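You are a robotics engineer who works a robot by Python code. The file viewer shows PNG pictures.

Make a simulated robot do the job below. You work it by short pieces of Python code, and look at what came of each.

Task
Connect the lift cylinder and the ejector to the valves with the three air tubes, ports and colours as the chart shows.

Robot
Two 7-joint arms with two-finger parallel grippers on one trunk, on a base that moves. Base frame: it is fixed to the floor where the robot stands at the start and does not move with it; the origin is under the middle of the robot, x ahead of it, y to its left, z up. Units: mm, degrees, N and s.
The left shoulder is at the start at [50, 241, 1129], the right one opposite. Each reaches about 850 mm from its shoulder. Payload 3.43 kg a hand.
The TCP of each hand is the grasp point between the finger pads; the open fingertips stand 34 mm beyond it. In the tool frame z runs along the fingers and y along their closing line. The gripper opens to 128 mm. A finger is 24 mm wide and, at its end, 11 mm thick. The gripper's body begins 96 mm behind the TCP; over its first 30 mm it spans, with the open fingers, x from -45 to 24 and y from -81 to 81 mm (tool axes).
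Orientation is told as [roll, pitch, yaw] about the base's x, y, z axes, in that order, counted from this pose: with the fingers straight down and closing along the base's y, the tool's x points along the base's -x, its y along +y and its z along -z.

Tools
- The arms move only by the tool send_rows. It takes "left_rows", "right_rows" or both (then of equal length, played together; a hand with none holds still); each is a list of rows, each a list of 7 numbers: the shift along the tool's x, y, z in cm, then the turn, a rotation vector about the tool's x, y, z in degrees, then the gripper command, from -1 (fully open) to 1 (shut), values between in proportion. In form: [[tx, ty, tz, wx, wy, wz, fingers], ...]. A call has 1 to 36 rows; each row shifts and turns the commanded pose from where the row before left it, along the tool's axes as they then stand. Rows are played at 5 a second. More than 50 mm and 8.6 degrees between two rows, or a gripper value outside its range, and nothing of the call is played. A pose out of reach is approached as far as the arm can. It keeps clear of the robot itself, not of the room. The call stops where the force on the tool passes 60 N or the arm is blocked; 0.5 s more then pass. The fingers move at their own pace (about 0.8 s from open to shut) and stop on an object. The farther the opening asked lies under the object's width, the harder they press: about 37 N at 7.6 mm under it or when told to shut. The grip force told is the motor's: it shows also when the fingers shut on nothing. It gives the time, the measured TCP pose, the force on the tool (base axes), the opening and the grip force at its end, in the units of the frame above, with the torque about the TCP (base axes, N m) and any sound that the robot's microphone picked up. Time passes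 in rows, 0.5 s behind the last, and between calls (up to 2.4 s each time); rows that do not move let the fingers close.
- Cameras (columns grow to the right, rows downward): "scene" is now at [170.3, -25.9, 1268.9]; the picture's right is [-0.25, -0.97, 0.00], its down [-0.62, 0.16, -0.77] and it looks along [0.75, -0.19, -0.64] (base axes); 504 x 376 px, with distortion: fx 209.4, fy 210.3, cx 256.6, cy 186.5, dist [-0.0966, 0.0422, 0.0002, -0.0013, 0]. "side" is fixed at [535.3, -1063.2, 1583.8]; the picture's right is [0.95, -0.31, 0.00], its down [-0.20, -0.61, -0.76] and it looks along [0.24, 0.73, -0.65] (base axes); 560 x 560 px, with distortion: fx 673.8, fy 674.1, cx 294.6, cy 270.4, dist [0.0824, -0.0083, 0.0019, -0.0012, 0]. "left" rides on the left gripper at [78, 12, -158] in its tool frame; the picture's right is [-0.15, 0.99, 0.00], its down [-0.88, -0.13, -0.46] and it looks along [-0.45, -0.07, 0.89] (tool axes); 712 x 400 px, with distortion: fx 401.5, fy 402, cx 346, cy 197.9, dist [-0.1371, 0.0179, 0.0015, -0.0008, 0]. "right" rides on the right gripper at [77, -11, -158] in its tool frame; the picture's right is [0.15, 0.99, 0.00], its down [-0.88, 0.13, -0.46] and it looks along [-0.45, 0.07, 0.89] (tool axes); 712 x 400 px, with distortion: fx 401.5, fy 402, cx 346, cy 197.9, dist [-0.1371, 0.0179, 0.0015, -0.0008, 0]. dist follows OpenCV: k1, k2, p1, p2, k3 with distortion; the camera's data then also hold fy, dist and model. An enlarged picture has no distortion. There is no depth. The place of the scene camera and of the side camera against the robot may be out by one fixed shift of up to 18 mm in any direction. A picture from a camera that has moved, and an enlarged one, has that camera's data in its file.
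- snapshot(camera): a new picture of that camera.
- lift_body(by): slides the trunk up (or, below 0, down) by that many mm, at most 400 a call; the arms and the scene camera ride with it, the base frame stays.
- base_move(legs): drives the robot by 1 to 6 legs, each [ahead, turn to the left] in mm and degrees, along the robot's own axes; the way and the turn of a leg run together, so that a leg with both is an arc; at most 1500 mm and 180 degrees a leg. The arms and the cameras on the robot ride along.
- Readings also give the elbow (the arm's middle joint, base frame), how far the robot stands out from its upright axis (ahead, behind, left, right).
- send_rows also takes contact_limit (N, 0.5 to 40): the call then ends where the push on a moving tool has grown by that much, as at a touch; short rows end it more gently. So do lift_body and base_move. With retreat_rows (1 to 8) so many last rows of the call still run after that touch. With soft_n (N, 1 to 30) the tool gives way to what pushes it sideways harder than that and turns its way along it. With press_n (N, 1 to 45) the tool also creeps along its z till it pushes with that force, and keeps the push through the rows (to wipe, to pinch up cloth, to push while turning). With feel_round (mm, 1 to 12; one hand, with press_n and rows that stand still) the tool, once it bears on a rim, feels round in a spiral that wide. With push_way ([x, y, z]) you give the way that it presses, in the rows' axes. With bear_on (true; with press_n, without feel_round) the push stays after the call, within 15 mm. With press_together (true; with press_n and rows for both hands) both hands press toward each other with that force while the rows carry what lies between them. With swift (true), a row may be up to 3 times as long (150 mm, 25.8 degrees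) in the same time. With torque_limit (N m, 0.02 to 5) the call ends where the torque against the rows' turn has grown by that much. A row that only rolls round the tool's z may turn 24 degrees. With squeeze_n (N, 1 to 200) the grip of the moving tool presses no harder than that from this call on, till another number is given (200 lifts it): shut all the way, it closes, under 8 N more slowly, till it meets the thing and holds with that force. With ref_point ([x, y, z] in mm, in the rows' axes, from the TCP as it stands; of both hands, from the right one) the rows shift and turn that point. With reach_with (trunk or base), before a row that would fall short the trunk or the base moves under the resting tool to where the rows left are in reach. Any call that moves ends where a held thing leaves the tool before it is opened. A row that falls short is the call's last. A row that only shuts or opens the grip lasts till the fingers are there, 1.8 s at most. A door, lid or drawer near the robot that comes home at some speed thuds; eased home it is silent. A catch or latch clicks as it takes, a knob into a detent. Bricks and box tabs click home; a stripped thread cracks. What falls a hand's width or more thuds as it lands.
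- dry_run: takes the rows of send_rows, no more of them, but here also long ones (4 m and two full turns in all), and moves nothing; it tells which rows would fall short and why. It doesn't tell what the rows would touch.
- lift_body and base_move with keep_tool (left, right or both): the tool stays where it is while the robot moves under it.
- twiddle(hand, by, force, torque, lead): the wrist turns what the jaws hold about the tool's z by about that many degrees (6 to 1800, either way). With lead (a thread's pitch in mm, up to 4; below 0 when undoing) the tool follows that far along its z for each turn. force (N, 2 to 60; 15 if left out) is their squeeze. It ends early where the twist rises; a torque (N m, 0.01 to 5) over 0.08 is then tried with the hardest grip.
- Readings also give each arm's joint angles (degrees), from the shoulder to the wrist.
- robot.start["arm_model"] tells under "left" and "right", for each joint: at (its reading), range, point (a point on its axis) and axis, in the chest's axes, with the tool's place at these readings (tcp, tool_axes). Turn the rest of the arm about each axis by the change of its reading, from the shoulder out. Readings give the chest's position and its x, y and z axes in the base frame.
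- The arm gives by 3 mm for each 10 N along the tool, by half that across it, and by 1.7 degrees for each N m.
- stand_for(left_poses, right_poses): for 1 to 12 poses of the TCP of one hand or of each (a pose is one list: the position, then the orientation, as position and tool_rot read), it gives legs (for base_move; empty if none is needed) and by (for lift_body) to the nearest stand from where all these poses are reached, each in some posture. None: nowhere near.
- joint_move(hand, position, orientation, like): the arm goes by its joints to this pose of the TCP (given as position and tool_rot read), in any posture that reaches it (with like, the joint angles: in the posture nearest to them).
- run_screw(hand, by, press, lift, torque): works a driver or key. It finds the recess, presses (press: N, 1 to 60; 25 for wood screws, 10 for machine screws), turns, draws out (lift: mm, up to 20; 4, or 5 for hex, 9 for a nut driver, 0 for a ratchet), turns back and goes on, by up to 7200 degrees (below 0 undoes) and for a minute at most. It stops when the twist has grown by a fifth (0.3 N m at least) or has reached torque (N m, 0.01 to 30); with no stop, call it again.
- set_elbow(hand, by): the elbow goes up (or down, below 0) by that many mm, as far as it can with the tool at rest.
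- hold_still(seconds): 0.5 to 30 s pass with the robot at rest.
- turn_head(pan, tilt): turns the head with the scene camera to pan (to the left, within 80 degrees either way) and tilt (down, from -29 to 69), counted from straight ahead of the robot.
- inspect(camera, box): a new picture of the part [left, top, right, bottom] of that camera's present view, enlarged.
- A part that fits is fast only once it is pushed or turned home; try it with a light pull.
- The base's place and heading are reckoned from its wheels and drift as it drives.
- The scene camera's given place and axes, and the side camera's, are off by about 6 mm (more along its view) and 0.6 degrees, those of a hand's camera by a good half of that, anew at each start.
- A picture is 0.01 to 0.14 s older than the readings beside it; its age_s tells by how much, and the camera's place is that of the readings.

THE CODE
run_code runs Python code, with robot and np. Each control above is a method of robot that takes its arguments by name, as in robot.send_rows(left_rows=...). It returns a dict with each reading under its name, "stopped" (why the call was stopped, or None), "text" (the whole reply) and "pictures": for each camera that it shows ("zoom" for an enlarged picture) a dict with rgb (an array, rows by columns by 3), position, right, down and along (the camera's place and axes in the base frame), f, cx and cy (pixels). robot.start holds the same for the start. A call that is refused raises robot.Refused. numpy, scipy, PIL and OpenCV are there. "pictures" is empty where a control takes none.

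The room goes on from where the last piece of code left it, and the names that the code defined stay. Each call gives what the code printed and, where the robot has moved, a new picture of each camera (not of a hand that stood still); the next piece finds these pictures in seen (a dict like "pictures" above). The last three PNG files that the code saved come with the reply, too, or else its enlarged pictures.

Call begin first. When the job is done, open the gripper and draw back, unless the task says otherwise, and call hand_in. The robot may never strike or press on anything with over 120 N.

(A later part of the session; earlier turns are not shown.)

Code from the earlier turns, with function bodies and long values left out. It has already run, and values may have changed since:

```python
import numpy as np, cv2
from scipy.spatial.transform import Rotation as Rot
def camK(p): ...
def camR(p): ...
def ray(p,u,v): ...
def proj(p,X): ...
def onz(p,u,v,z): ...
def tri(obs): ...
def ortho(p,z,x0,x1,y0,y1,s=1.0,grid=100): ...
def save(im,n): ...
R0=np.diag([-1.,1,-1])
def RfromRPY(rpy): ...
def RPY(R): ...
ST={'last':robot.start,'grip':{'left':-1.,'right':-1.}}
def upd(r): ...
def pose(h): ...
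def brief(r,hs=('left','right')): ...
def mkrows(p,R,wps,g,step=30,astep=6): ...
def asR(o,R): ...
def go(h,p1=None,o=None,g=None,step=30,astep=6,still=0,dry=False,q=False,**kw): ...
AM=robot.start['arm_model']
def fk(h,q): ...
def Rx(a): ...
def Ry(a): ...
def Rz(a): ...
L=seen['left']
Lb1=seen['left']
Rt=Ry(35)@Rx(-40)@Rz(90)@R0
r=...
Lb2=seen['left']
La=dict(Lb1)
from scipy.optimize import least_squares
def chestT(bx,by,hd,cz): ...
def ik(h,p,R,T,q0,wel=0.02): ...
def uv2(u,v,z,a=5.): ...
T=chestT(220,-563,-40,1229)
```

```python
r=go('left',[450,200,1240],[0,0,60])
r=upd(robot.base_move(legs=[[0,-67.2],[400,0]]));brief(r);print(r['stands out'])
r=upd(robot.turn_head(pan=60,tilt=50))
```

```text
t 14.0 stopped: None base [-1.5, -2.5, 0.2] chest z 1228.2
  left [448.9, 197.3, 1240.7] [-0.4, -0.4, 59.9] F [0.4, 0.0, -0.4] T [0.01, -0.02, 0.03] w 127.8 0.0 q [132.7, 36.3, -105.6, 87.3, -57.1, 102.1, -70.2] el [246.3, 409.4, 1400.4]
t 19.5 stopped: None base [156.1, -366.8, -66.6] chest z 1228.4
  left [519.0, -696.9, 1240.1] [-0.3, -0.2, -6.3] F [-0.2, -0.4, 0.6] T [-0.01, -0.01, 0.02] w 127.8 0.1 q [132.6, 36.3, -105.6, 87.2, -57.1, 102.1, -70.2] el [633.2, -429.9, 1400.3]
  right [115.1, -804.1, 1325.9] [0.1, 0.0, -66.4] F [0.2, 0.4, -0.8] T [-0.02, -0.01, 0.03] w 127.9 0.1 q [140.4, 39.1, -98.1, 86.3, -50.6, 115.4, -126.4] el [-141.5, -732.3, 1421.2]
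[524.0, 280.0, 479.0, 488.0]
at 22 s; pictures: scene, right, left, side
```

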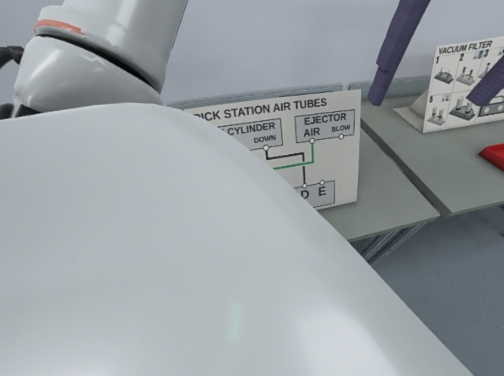

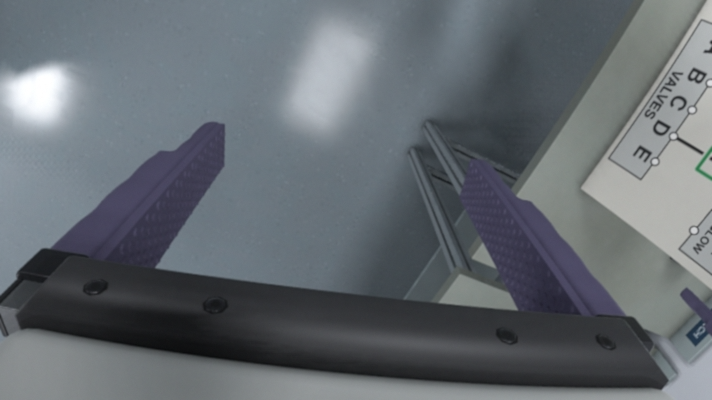

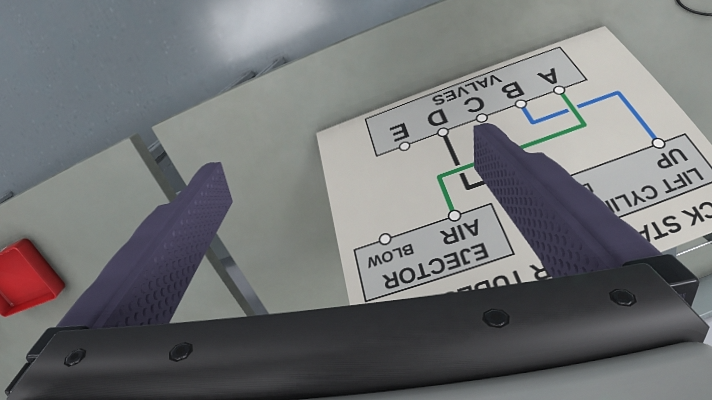

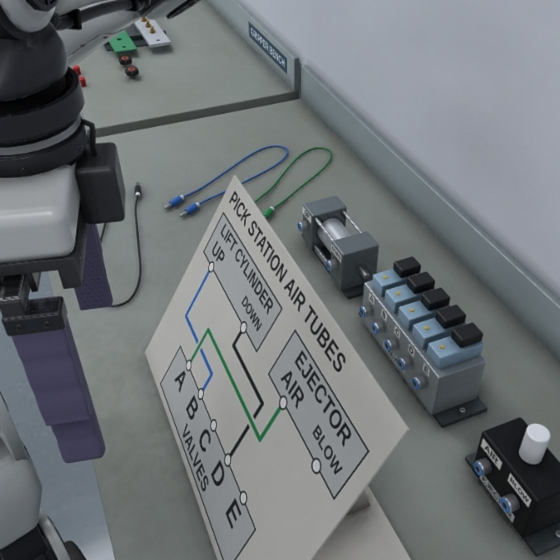

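```python
L=seen['left']
print('table edge',[(Rz(-5)@onz(L,*p,860)).round() for p in [(152,126),(440,2)]],'chart corners',[onz(L,*p,860).round() for p in [(317,132),(606,27)]])
r=upd(robot.base_move(legs=[[125,0],[0,45]]));brief(r)
r=upd(robot.turn_head(pan=45,tilt=35))
```

```text
table edge [array([  442., -1033.,   860.]), array([ 425., -607.,  860.])] chart corners [array([ 603., -764.,  860.]), array([ 552., -350.,  860.])]
t 25.3 stopped: None base [213.3, -479.5, -22.0] chest z 1228.6
  left [698.6, -467.0, 1239.5] [-0.4, -0.3, 37.9] F [-0.4, 0.1, 0.1] T [-0.03, -0.02, -0.02] w 127.8 0.0 q [132.6, 36.3, -105.5, 87.3, -57.2, 102.1, -70.1] el [591.2, -192.0, 1400.2]
  right [482.2, -824.2, 1326.4] [0.2, 0.1, -22.2] F [0.0, -0.2, -0.4] T [-0.01, 0.01, 0.0] w 127.9 0.1 q [140.4, 39.1, -98.0, 86.2, -50.6, 115.4, -126.3] el [249.3, -950.1, 1421.1]
at 26 s; pictures: scene, right, left, side
```

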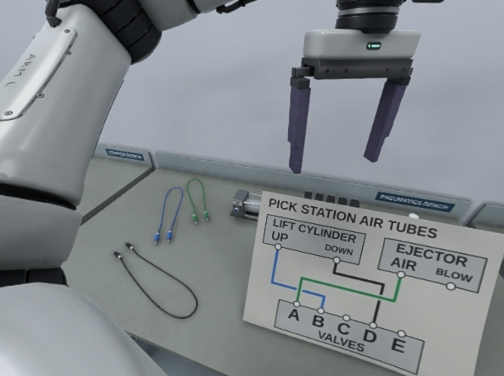

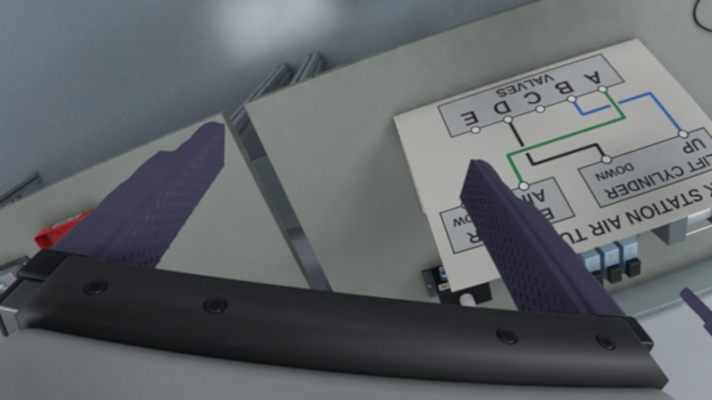

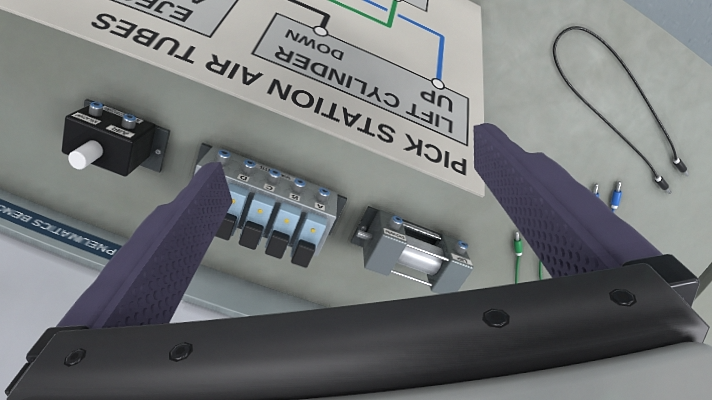

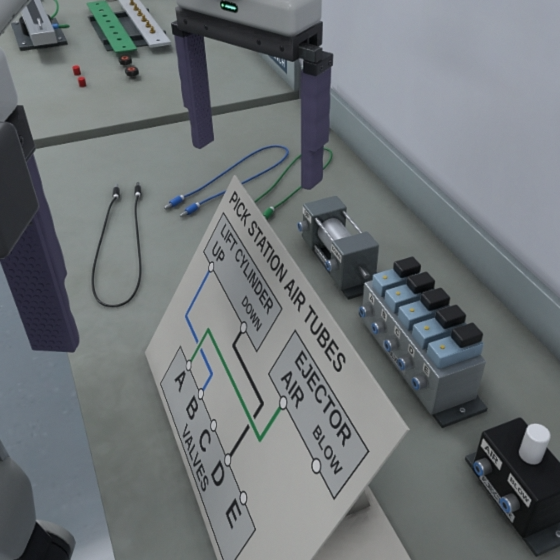

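```python
def zoom(cam,c,half=60,name=None):
    W,H={'left':(712,400),'right':(712,400),'side':(560,560),'scene':(504,376)}[cam]
    hh=half*H/W
    l=min(max(c[0]-half,0),W-2*half);t=min(max(c[1]-hh,0),H-2*hh)
    z=robot.inspect(camera=cam,box=[int(round(l)),int(round(t)),int(round(l+2*half)),int(round(t+2*hh))])['pictures']['zoom']
    if name: save(z['rgb'],name)
    return z
V1={'full':seen['left']}
V1['ej']=zoom('left',(115,130),70)
V1['va']=zoom('left',(272,190),85)
V1['cy']=zoom('left',(420,245),75)
print({k:(v if k!='rgb' else v.shape) for k,v in V1['va'].items()})
```

```text
{'position': array([ 630.2, -504.9, 1396.8]), 'right': array([-0.49,  0.87, -0.01]), 'down': array([0.77, 0.44, 0.46]), 'along': array([ 0.4 ,  0.22, -0.89]), 'f': 1625.4, 'cx': 663.5, 'cy': 232.0, 'age_s': 0.047, 'rgb': (398, 712, 3)}
at 26 s; pictures: 053_zoom.png, 054_zoom.png, 055_zoom.png
```

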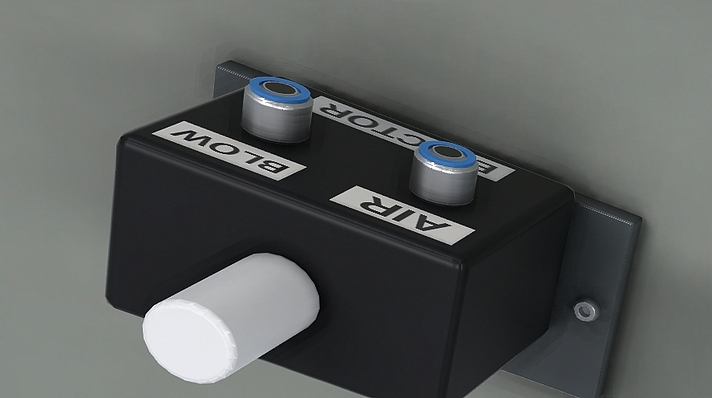

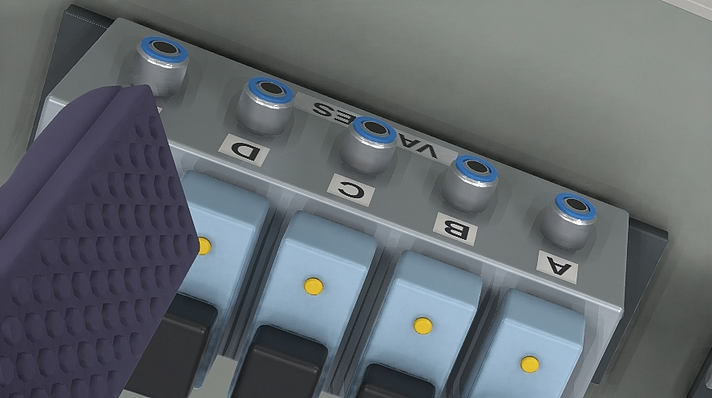

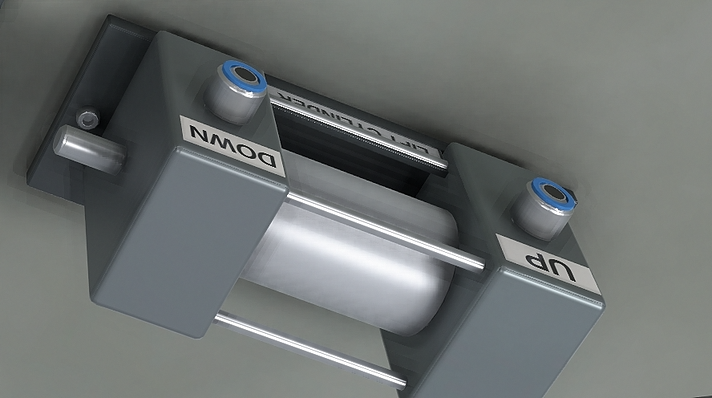

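```python
def ring(p,c,rad=45):
    im=p['rgb'].astype(float);H,W=im.shape[:2]
    yy,xx=np.mgrid[:H,:W]
    m=((im[...,2]-im[...,0])>55)&(im[...,2]>90)&((xx-c[0])**2+(yy-c[1])**2<rad**2)
    pts=np.argwhere(m)[:,::-1].astype(np.float32)
    if len(pts)<20: return None
    hull=cv2.convexHull(pts)
    M=cv2.moments(hull);return np.array([M['m10']/M['m00'],M['m01']/M['m00']])
OBS={k:[] for k in ['UP','DOWN','A','B','C','D','E','AIR','BLOW']}
for k,(vw,c) in {'BLOW':('ej',(280,90)),'AIR':('ej',(447,153)),'E':('va',(163,48)),'D':('va',(271,90)),'C':('va',(375,129)),'B':('va',(477,166)),'A':('va',(575,206)),'DOWN':('cy',(244,75)),'UP':('cy',(553,193))}.items():
    c2=ring(V1[vw],c);OBS[k].append((V1[vw],*c2));print(k,c2,onz(V1[vw],*c2,912))
PP={k:onz(*OBS[k][0],912) for k in OBS}
r=go('left',[690,-230,1215],[0,0,10])
def lookports(keys,half=60):
    L=robot.snapshot(camera='left')['pictures']['left'];tiles=[]
    for k in keys:
        c=proj(L,PP[k])[0]
        if not(20<c[0]<690 and 10<c[1]<290): print(k,'out',c);continue
        z=zoom('left',c,half);c1=proj(z,PP[k])[0];c2=ring(z,c1,60)
        if c2 is not None: c2=ring(z,c2,48)
        if c2 is None: print(k,'none');continue
        OBS[k].append((z,*c2));im=z['rgb'].copy();cv2.drawMarker(im,tuple(int(round(x)) for x in c2),(255,0,0),0,10)
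        t=cv2.getRectSubPix(im,(160,160),tuple(float(x) for x in c2));cv2.putText(t,k,(3,15),0,.5,(255,255,0));tiles.append(t)
    if tiles: save(np.hstack(tiles),'t.png')
lookports(list(OBS))
for k in OBS:
    if len(OBS[k])>1: print(k,tri(OBS[k]))
```

```text
BLOW [278.86  89.86] [ 891.49 -731.02  912.  ]
AIR [446.81 153.9 ] [ 886.36 -684.38  912.  ]
E [163.71  49.36] [ 872.06 -554.23  912.  ]
D [270.14  89.87] [ 868.2  -519.26  912.  ]
C [374.16 129.49] [ 864.34 -484.26  912.  ]
B [475.82 168.18] [ 860.47 -449.25  912.  ]
A [575.26 206.08] [ 856.61 -414.19  912.  ]
DOWN [244.07  76.28] [ 844.47 -304.16  912.  ]
UP [553.1  194.15] [ 832.68 -196.78  912.  ]
t 28.6 stopped: None base [213.3, -479.5, -22.0] chest z 1227.4
  left [688.5, -228.1, 1215.8] [-0.3, 0.3, 10.0] F [1.1, -0.3, -0.2] T [0.0, 0.04, 0.01] w 127.8 0.0 q [151.3, 73.5, -119.2, 102.5, -66.6, 115.5, -117.7] el [512.6, -28.1, 1312.4]
A none
B none
BLOW out [  7.32 216.48]
UP (array([ 836.21, -191.39,  903.53]), [0.01, 0.01])
DOWN (array([ 848.61, -300.33,  902.81]), [0.07, 0.07])
C (array([ 868.3 , -483.91,  903.76]), [0.02, 0.02])
D (array([ 872.98, -519.51,  902.79]), [0.24, 0.24])
E (array([ 876.91, -555.15,  902.82]), [0.24, 0.24])
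AIR (array([ 891.42, -687.65,  903.22]), [0.37, 0.37])
at 29 s; pictures: scene, left, side, t.png
```

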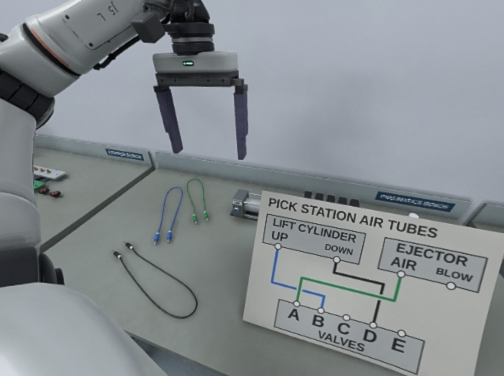

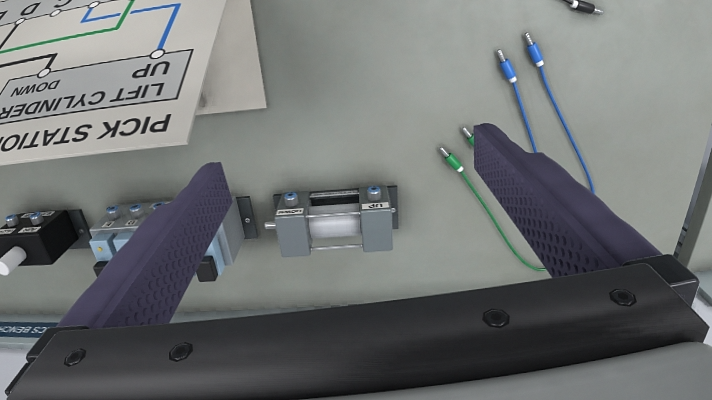

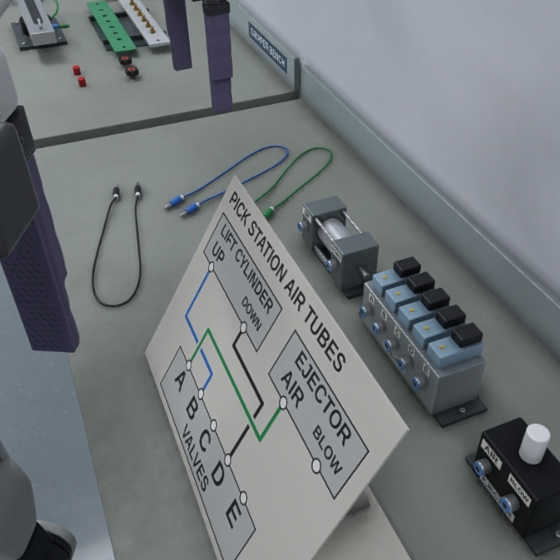

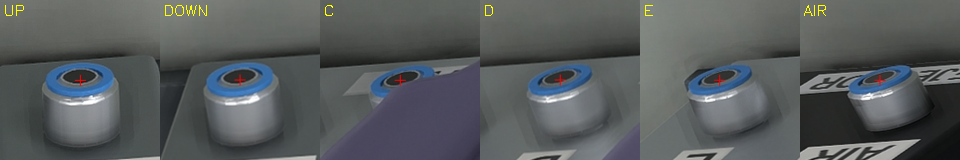

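```python
OBS['C']=OBS['C'][:1]
for k in OBS: PP[k]=onz(*OBS[k][0],903)
L2=seen['left']
zg=zoom('left',(455,150),60,'zg.png')
for nm,p in {'tip':(441,147),'collar':(462,171)}.items(): print(nm,onz(L2,*p,860))
a=onz(L2,441,147,860);b=onz(L2,462,171,860);d=a-b;ang=np.degrees(np.arctan2(d[1],d[0]));print(ang)
c=(a+b)/2
def gw(w): return float(np.clip(1-2*w/128.,-1,1))
go('left',[c[0]-15,c[1]-10,1000],[0,0,ang+180],dry=True)
```

```text
tip [ 790.59 -100.13  860.  ]
collar [824.77 -65.72 860.  ]
-134.79927727413033
every row is in reach
at 29 s; pictures: scene, side, zg.png
```

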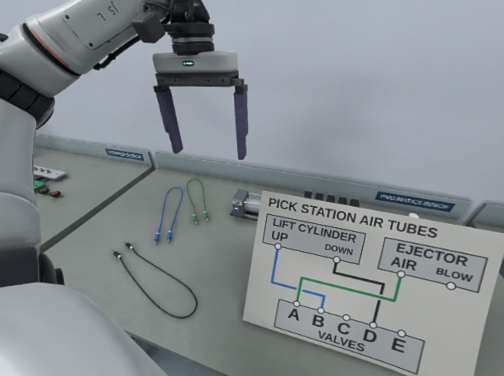

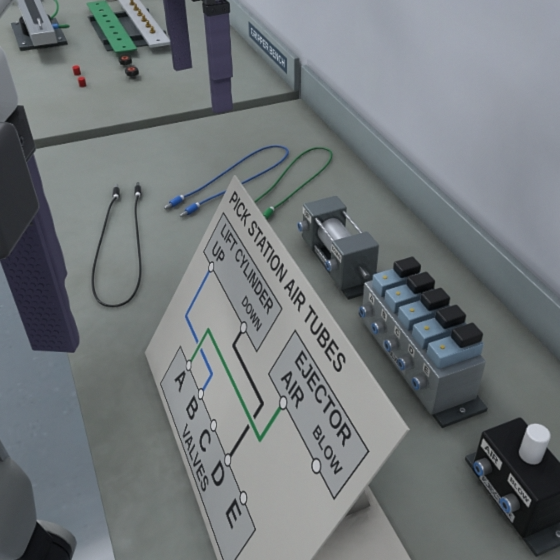

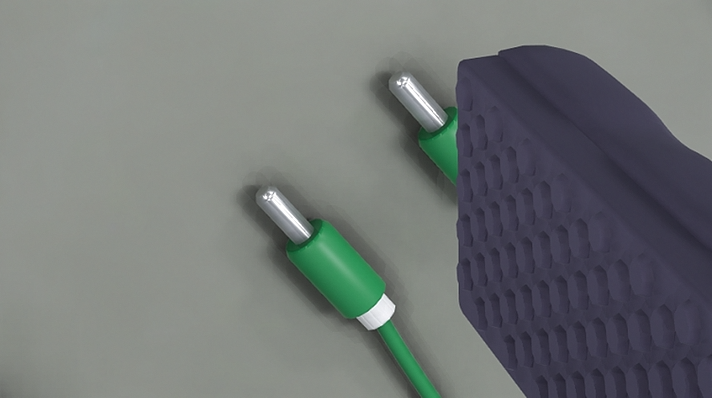

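```python
r=go('left',[c[0]-5,c[1]-5,1100],[0,0,45],g=gw(36))
r=go('left',[c[0]-5,c[1]-5,980],[0,0,45])
L=robot.snapshot(camera='left')['pictures']['left']
zg2=zoom('left',proj(L,c)[0],100,'zg.png')
```

```text
t 30.7 stopped: None base [213.4, -479.5, -22.0] chest z 1229.4
  left [806.0, -87.0, 1099.4] [0.4, -0.4, 45.1] F [-0.7, 0.4, 0.5] T [-0.01, 0.01, 0.01] w 35.8 0.1 q [136.3, 78.2, -126.8, 75.5, -84.3, 100.8, -118.0] el [518.3, -20.7, 1274.5]
t 32.0 stopped: None base [213.3, -479.5, -22.0] chest z 1224.5
  left [803.2, -88.9, 981.2] [-0.2, -0.3, 45.0] F [0.4, -0.2, 0.0] T [-0.04, 0.0, 0.0] w 35.8 0.0 q [123.0, 82.4, -128.9, 80.5, -85.0, 84.3, -116.4] el [510.1, -14.5, 1246.0]
at 32 s; pictures: scene, left, side, zg.png
```

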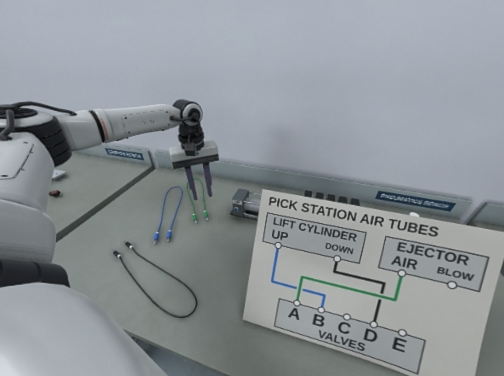

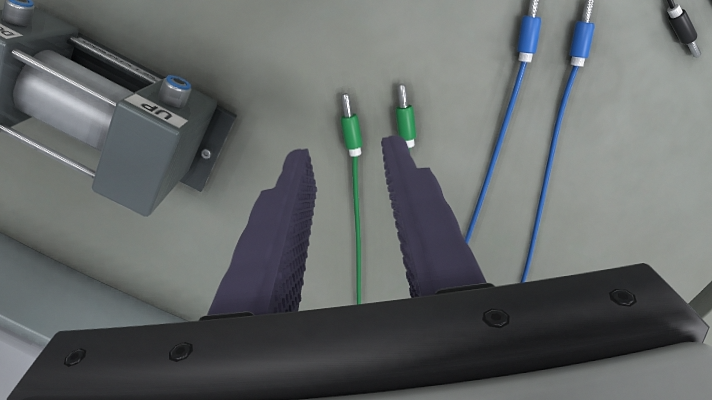

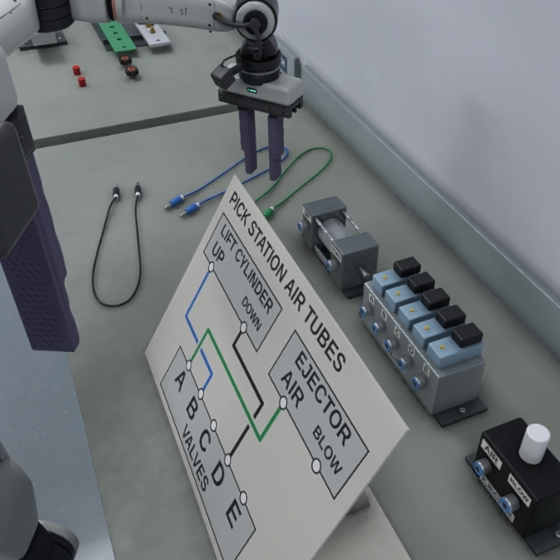

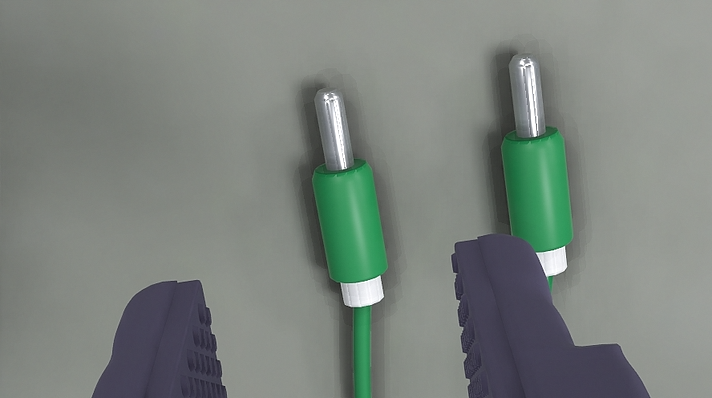

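```python
for nm,(a,b) in {'tip':((267,194),(329,97)),'body':((336,269),(350,222)),'collar':((377,312),(362,290)),'tip2':((399,80),(524,63))}.items():
    print(nm,tri([(zg,*a),(zg2,*b)]))
p,R=pose('left')
print('UP',ring(seen['left'],(177,83),20),proj(seen['left'],PP['UP']))
for y in (-17.9,17.9):
    for x in (12,-12): print(x,y,proj(zg2,p+R@np.array([x,y,34]))[0],proj(seen['left'],p+R@np.array([x,y,34]))[0])
for nm,uv in {'tipend':(328,87),'bodyfront':(342,171),'bodyback':(358,272),'collarback':(363,300),'w1':(320,222),'w2':(380,217),'t1':(320,135),'t2':(349,132)}.items(): print(nm,R.T@(onz(zg2,*uv,860)-p))
zf=zoom('left',(348,190),120,'zf.png')
```

```text
tip (array([ 792.67, -100.01,  859.82]), [0.38, 0.38])
body (array([810.96, -80.94, 860.77]), [0.38, 0.38])
collar (array([820.61, -70.36, 864.05]), [0.49, 0.49])
tip2 (array([764.22, -72.26, 857.61]), [0.2, 0.2])
UP [177.8   82.32] [[180.06  83.42]]
12 -17.9 [214.05 275.22] [311.96 147.36]
-12 -17.9 [242.39 418.89] [320.16 189.29]
12 17.9 [453.74 241.62] [381.84 137.63]
-12 17.9 [470.18 388.69] [386.75 180.47]
tipend [ 18.06  -0.26 121.11]
bodyfront [  0.49   0.06 121.2 ]
bodyback [-21.99   0.31 121.32]
collarback [-28.53   0.5  121.35]
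w1 [ -9.74  -6.12 121.27]
w2 [-10.49   6.6  121.23]
t1 [  8.62  -3.33 121.17]
t2 [  8.37   2.65 121.15]
at 32 s; pictures: zf.png
```

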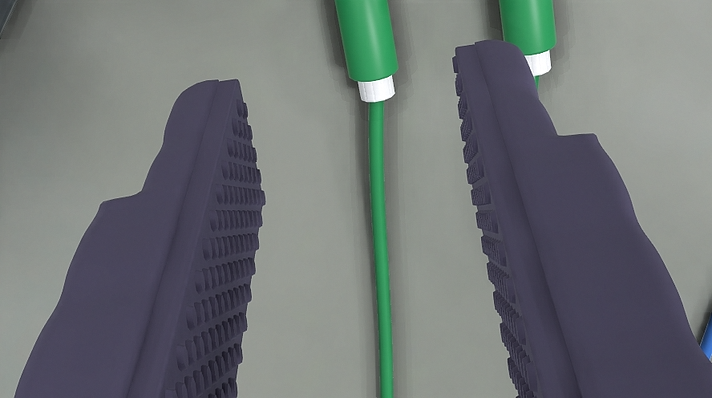

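```python
def pview(p,O,ex,ey,xr,yr,s=8,tick=5):
    # picture resampled on a plane: ex up, ey to the left... as seen from above if ex x ey = up
    xs=np.arange(xr[1],xr[0],-1/s);ys=np.arange(yr[1],yr[0],-1/s)
    X,Y=np.meshgrid(xs,ys,indexing='ij')
    P=np.array(O)+X[...,None]*ex+Y[...,None]*ey
    K,d=camK(p);Xc=(P-p['position'])@camR(p)
    x=Xc[...,0]/Xc[...,2];y=Xc[...,1]/Xc[...,2];r2=x*x+y*y;k=1+d[0]*r2+d[1]*r2*r2
    u=K[0,0]*(x*k+2*d[2]*x*y+d[3]*(r2+2*x*x))+K[0,2];v=K[1,1]*(y*k+d[2]*(r2+2*y*y)+2*d[3]*x*y)+K[1,2]
    im=cv2.remap(p['rgb'],u.astype('f4'),v.astype('f4'),cv2.INTER_CUBIC)
    if tick:
        ov=im.copy()
        for gx in np.arange(np.ceil(xr[0]/tick)*tick,xr[1],tick):
            r=int(round((xr[1]-gx)*s));cv2.line(ov,(0,r),(im.shape[1],r),(255,0,0) if gx==0 else (255,255,0),1)
        for gy in np.arange(np.ceil(yr[0]/tick)*tick,yr[1],tick):
            c=int(round((yr[1]-gy)*s));cv2.line(ov,(c,0),(c,im.shape[0]),(255,0,0) if gy==0 else (255,255,0),1)
        im=cv2.addWeighted(im,.7,ov,.3,0)
        for gx in np.arange(np.ceil(xr[0]/10)*10,xr[1],10): cv2.putText(im,'%d'%gx,(0,int((xr[1]-gx)*s)+4),0,0.4,(255,0,0),1)
        for gy in np.arange(np.ceil(yr[0]/10)*10,yr[1],10): cv2.putText(im,'%d'%gy,(int((yr[1]-gy)*s)-6,12),0,0.4,(255,0,0),1)
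    return im
def dirv(a): return np.array([np.cos(np.radians(a)),np.sin(np.radians(a)),0.])
def settle(h,p1,o,n=2,tol=0.4,**kw):
    for i in range(n):
        p,R=pose(h);R1=asR(o,R)
        if np.linalg.norm(p-p1)<tol and np.degrees(Rot.from_matrix(R.T@R1).magnitude())<0.3: break
        go(h,p1,o,still=1,q=True,**kw)
    brief(ST['last'],(h,))
front=onz(zg2,342,171,860);a=onz(zg2,328,87,860)-onz(zg2,363,300,860);ang=np.degrees(np.arctan2(a[1],a[0]));print(front,ang)
tg=front-15*dirv(ang);tg[2]=915
r=go('left',tg,[0,0,ang+180],g=gw(27),still=1)
settle('left',tg,[0,0,ang+180])
def toolview(name='tv.png',zt=None,zw=None):
    L=robot.snapshot(camera='left')['pictures']['left'];p,R=pose('left')
    O=p+R[:,2]*(zt if zt is not None else (zw-p[2])/R[2,2])
    z=zoom('left',proj(L,O+R[:,0]*15)[0],130)
    save(pview(z,O,R[:,0],-R[:,1],(-20,55),(-35,35),8),name);return z
z=toolview(zw=860)
```

```text
[803.56 -89.05 860.  ] -134.06006719415748
t 33.0 stopped: None base [213.3, -479.5, -22.0] chest z 1219.5
  left [813.9, -79.1, 914.4] [0.1, 0.5, 45.6] F [0.3, 0.0, -0.4] T [0.01, 0.04, 0.02] w 26.9 0.2 q [109.6, 78.4, -128.1, 73.2, -80.3, 73.5, -120.3] el [530.8, -24.6, 1231.4]
t 34.2 stopped: None base [213.3, -479.5, -22.0] chest z 1219.5
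  left [813.5, -78.0, 914.9] [0.0, 0.0, 46.1] F [-0.4, -0.1, -0.2] T [-0.02, 0.02, 0.02] w 26.9 0.1 q [110.0, 79.0, -128.0, 74.1, -81.2, 73.4, -119.2] el [529.1, -23.3, 1234.6]
at 34 s; pictures: scene, left, side, tv.png
```

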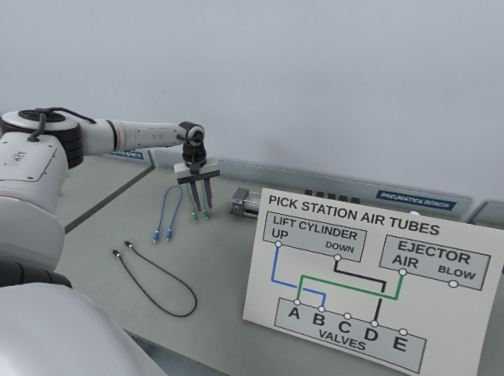

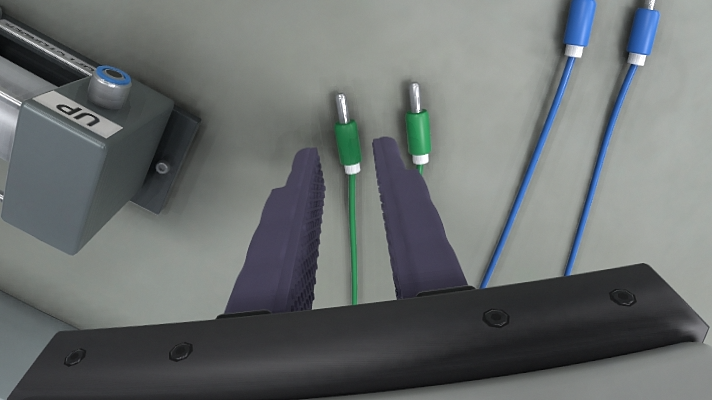

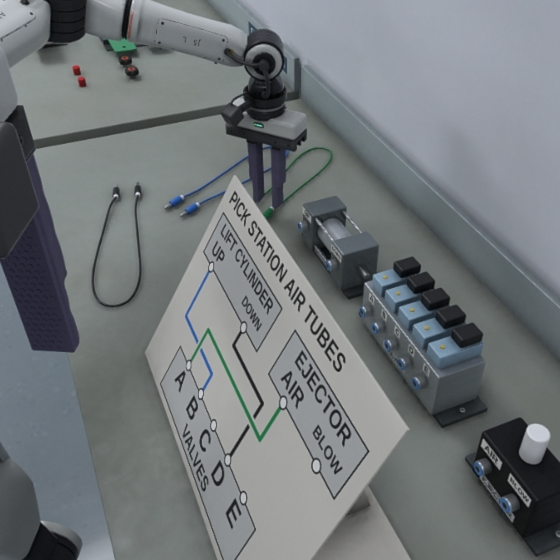

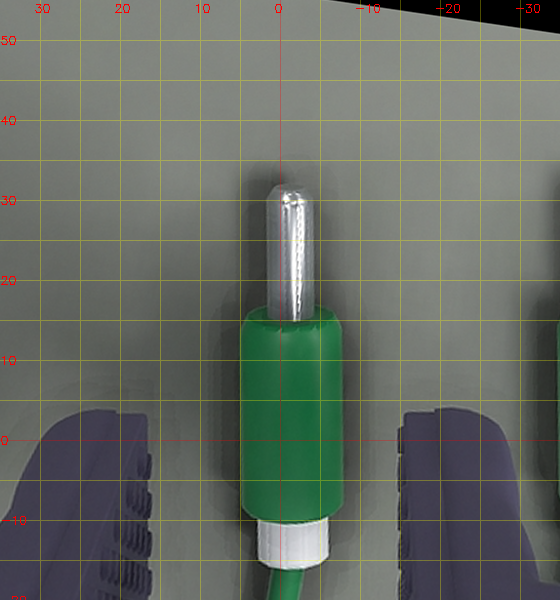

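```python
p,R=pose('left')
tg=p+R[:,1]*1.3+R[:,0]*0.3
tg[2]=895
r=go('left',tg,[0,0,46],contact_limit=4,step=10)
tg[2]=882
r=go('left',tg,[0,0,46],contact_limit=4,step=1.5)
z=toolview(zw=860)
```

```text
t 35.4 stopped: None base [213.3, -479.5, -22.0] chest z 1219.5
  left [812.2, -78.6, 895.4] [0.0, 0.0, 46.1] F [0.1, -0.2, 0.8] T [-0.02, 0.01, 0.0] w 26.9 0.1 q [106.8, 78.2, -128.5, 73.2, -80.0, 70.0, -119.7] el [534.3, -27.7, 1230.6]
t 37.5 stopped: None base [213.3, -479.5, -22.0] chest z 1219.7
  left [812.8, -76.3, 883.7] [0.0, -0.2, 45.5] F [-0.6, 0.4, 2.6] T [0.02, 0.03, -0.04] w 26.9 0.1 q [104.5, 77.3, -128.6, 72.0, -78.9, 67.9, -120.9] el [534.9, -31.6, 1227.4]
at 37 s; pictures: scene, left, side, tv.png
```

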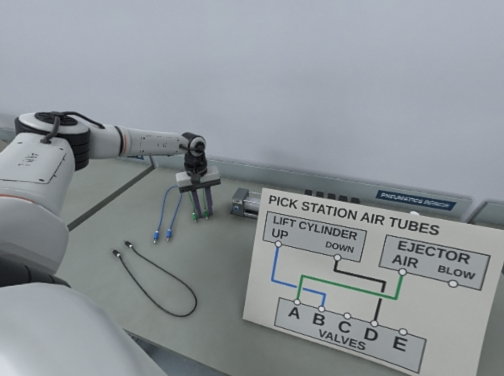

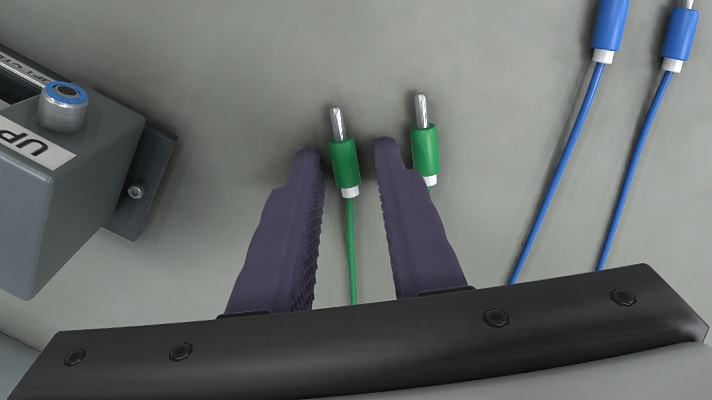

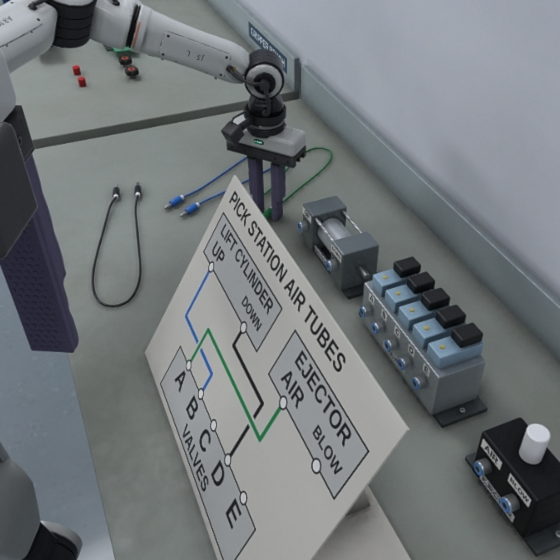

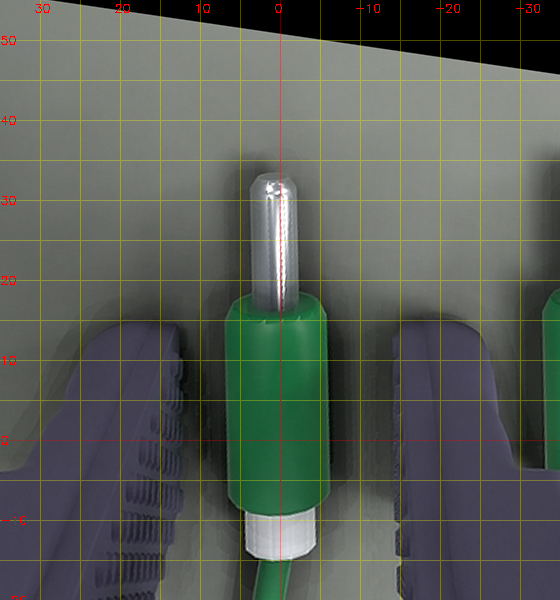

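```python
p,R=pose('left')
tg=p-R[:,1]*0.8+R[:,0]*0.5;tg[2]=885.3
r=go('left',tg,[0,0,46],still=1)
r=go('left',g=1.0,still=4,squeeze_n=40)
z0=toolview('tv0.png',zt=28.5)
p,R=pose('left')
r=go('left',p+[0,0,60],step=15,still=1)
z=toolview(zt=28.5)
```

```text
t 37.9 stopped: None base [213.4, -479.5, -22.0] chest z 1220.1
  left [812.8, -76.3, 883.7] [0.0, -0.1, 46.0] F [0.7, 1.0, 0.5] T [0.04, -0.03, -0.03] w 26.9 0.0 q [104.6, 77.4, -128.6, 72.2, -79.0, 68.0, -120.3] el [534.9, -31.6, 1227.4]
t 39.5 stopped: None base [213.3, -479.5, -22.0] chest z 1220.2
  left [812.9, -76.2, 883.7] [0.0, -0.1, 46.0] F [0.4, 0.5, -0.5] T [0.01, -0.02, 0.02] w 11.5 37.0 q [104.6, 77.4, -128.6, 72.2, -79.0, 68.0, -120.3] el [534.9, -31.6, 1227.4]
t 40.7 stopped: None base [213.3, -479.5, -22.0] chest z 1226.6
  left [811.7, -76.2, 944.8] [0.0, -0.1, 46.0] F [-0.9, 0.3, -0.4] T [0.03, -0.02, -0.01] w 11.5 36.7 q [109.6, 80.6, -122.5, 74.9, -83.5, 78.1, -119.0] el [522.3, -20.3, 1239.0]
at 41 s; pictures: scene, left, side, tv0.png, tv.png
```

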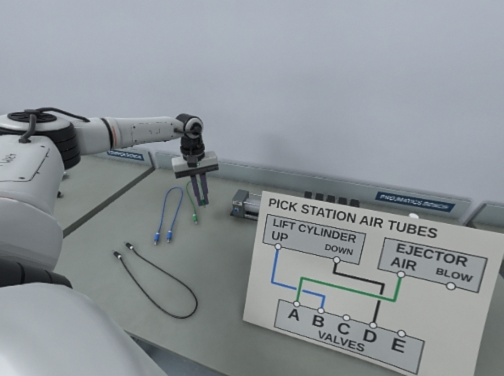

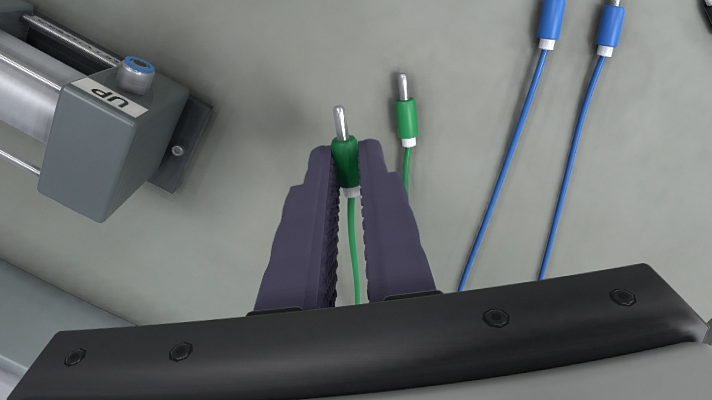

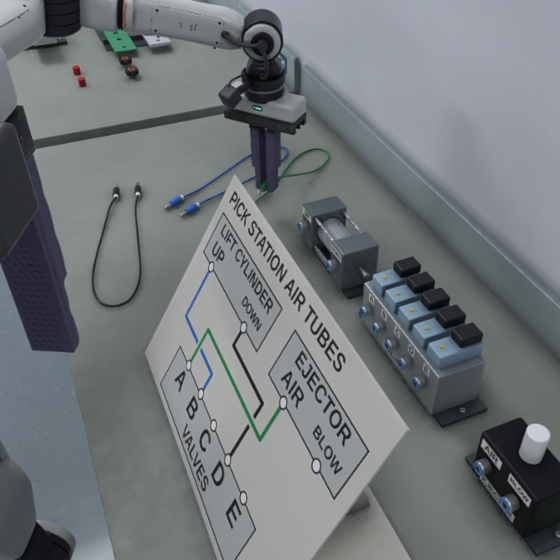

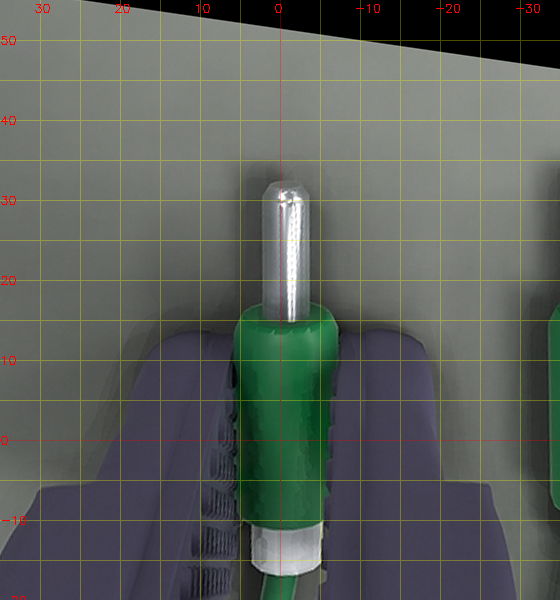

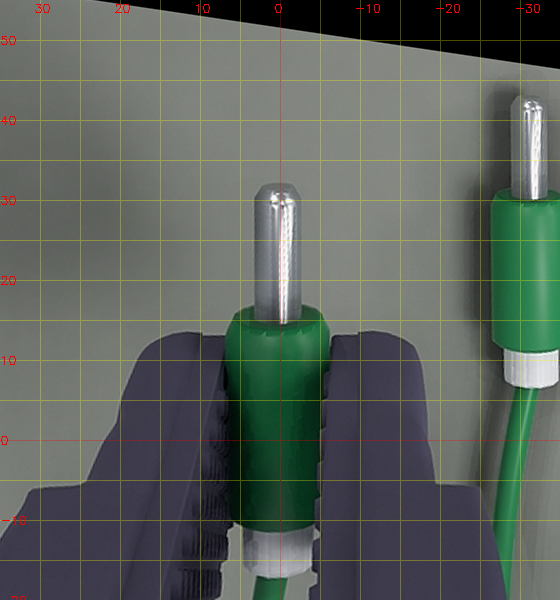

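```python
CT1,e=tri([(V1['full'],480,196),(L2,189,145)]);print('chart top left',CT1,e)
HD=6.35
U=dirv(HD);Vv=dirv(HD+90);Z=np.array([0,0,1.])
CT2=CT1-Vv*425
print('port-chart',(PP['A']-CT1)@U)
def segd(a,b,c,d):
    s=np.linspace(0,1,60)[:,None];A=a+(b-a)*s;B=c+(d-c)*np.linspace(0,1,120)[:,None]
    return np.min(np.linalg.norm(A[:,None]-B[None],axis=2))
def clear():
    r=ST['last'];p,R=pose('left');w=p-R[:,2]*236;el=np.array(r['left_elbow'])
    print('forearm axis to chart %.0f, tool axis to chart %.0f'%(segd(w,el,CT1,CT2),segd(w,p,CT1,CT2)))
r=go('left',[790,-110,990],[0,0,100],step=20)
r=go('left',[775,-200,990],[0,0,180+HD],step=20);clear()
```

```text
chart top left [ 705.25 -340.   1111.51] [0.51, 0.51]
port-chart 146.58811271179195
t 43.2 stopped: None base [213.3, -479.5, -22.0] chest z 1226.6
  left [791.3, -111.4, 988.4] [0.1, 0.2, 100.3] F [0.0, 0.0, 0.2] T [0.01, 0.01, 0.04] w 11.5 37.1 q [112.8, 84.0, -115.7, 85.7, -87.2, 87.1, -56.6] el [506.9, -10.3, 1240.1]
t 46.8 stopped: None base [213.3, -479.5, -22.0] chest z 1229.8
  left [775.1, -199.0, 991.2] [0.2, 0.4, -173.7] F [-0.2, 0.5, -0.9] T [0.03, -0.01, 0.02] w 11.5 36.9 q [113.4, 78.8, -117.4, 97.1, -86.3, 84.7, 45.5] el [528.5, -25.2, 1251.1]
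forearm axis to chart 195, tool axis to chart 157
at 47 s; pictures: scene, left, side
```

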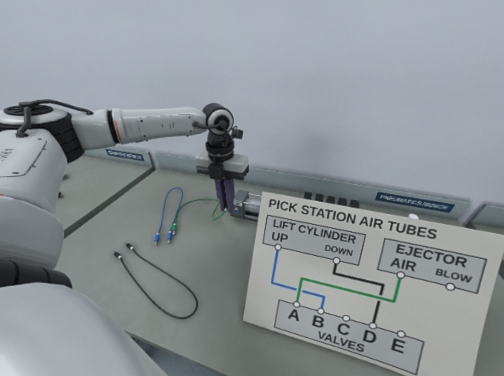

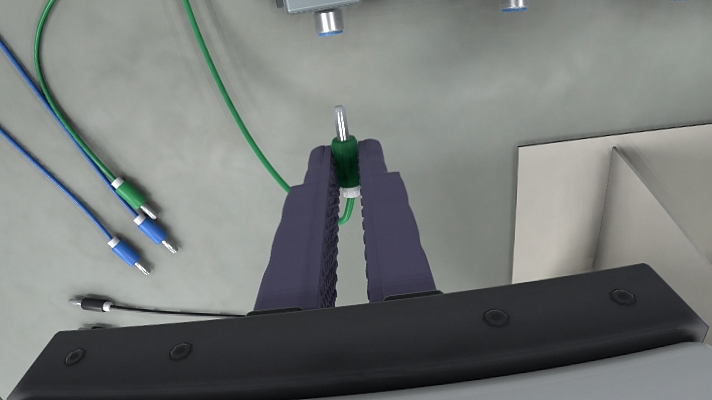

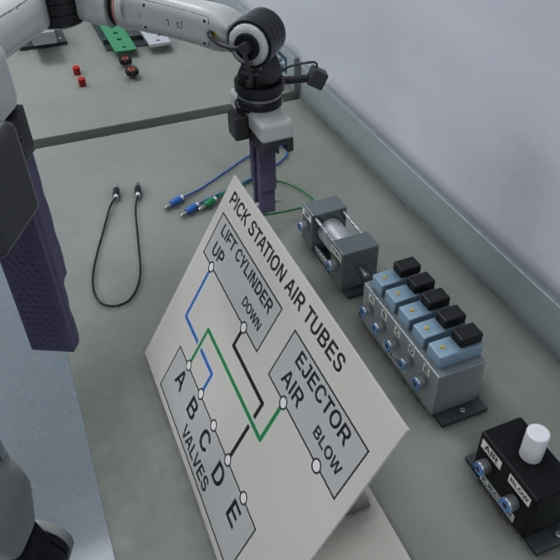

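```python
ORI=[0,0,180+HD]
pre=PP['A']-U*47;pre[2]=990
r=go('left',PP['DOWN']*[1,1,0]-U*50+[0,0,990],ORI,step=20);clear()
r=go('left',pre,ORI,step=15,contact_limit=12);clear()
```

```text
t 48.5 stopped: None base [213.3, -479.5, -22.0] chest z 1229.6
  left [799.6, -305.9, 990.4] [-0.2, -0.4, -173.8] F [0.8, -0.7, -0.3] T [0.03, -0.05, -0.01] w 11.5 37.4 q [109.1, 60.5, -117.1, 91.2, -80.6, 80.2, 56.0] el [595.2, -97.3, 1274.3]
forearm axis to chart 151, tool axis to chart 101
t 53.4 stopped: None base [213.3, -479.5, -22.0] chest z 1229.6
  left [813.8, -417.3, 988.4] [-0.2, -0.1, -173.5] F [0.1, -0.2, 0.2] T [-0.01, 0.04, 0.01] w 11.5 37.1 q [104.0, 42.8, -113.0, 81.1, -77.6, 78.8, 63.7] el [636.1, -182.0, 1281.1]
forearm axis to chart 141, tool axis to chart 100
at 53 s; pictures: scene, left, side
```

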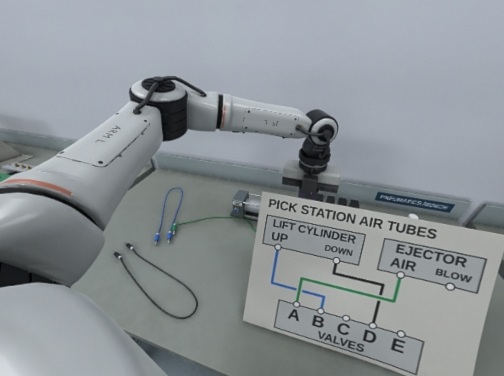

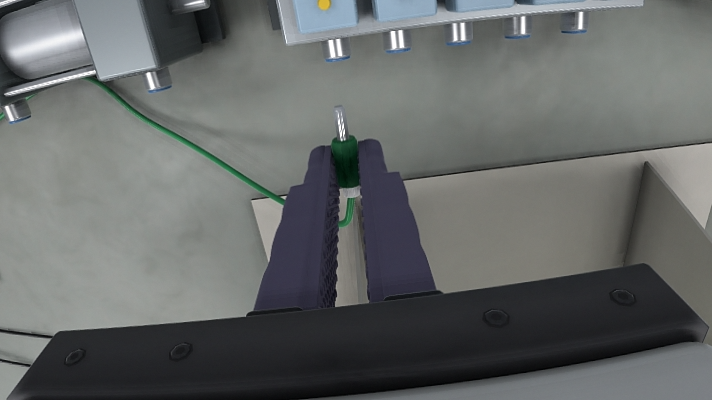

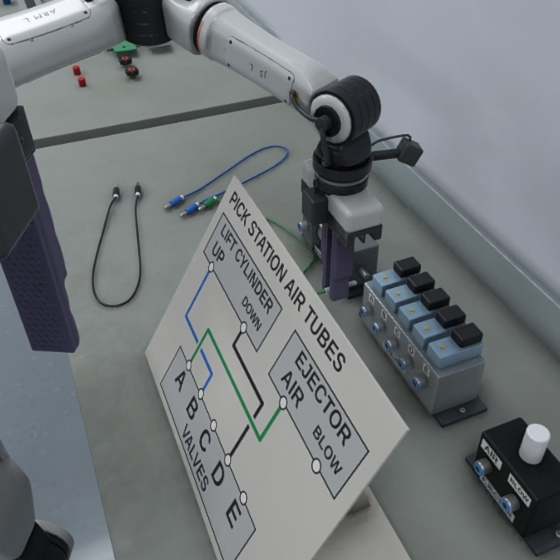

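```python
za=zoom('left',(400,60),130)
pre[2]=928.5
r=go('left',pre,ORI,step=10,contact_limit=8,still=1);clear()
settle('left',pre,ORI)
z=toolview(zt=27.3)
zs=zoom('side',(358,308),45,'zs.png')
```

```text
t 56.2 stopped: None base [213.3, -479.5, -22.0] chest z 1230.8
  left [815.0, -417.5, 928.6] [0.2, -0.1, -173.5] F [-0.4, -0.7, 0.3] T [0.0, 0.0, 0.02] w 11.5 37.0 q [97.8, 42.0, -115.2, 80.0, -80.3, 71.3, 63.8] el [641.8, -186.3, 1256.2]
forearm axis to chart 98, tool axis to chart 101
t 57.2 stopped: None base [213.3, -479.5, -22.0] chest z 1230.8
  left [813.7, -418.7, 929.3] [-0.2, -0.1, -173.4] F [0.0, -0.4, 0.1] T [0.0, -0.02, -0.01] w 11.5 36.7 q [97.9, 41.4, -115.2, 79.6, -80.2, 71.8, 64.0] el [642.0, -193.5, 1256.9]
at 57 s; pictures: scene, left, side, tv.png, zs.png
```

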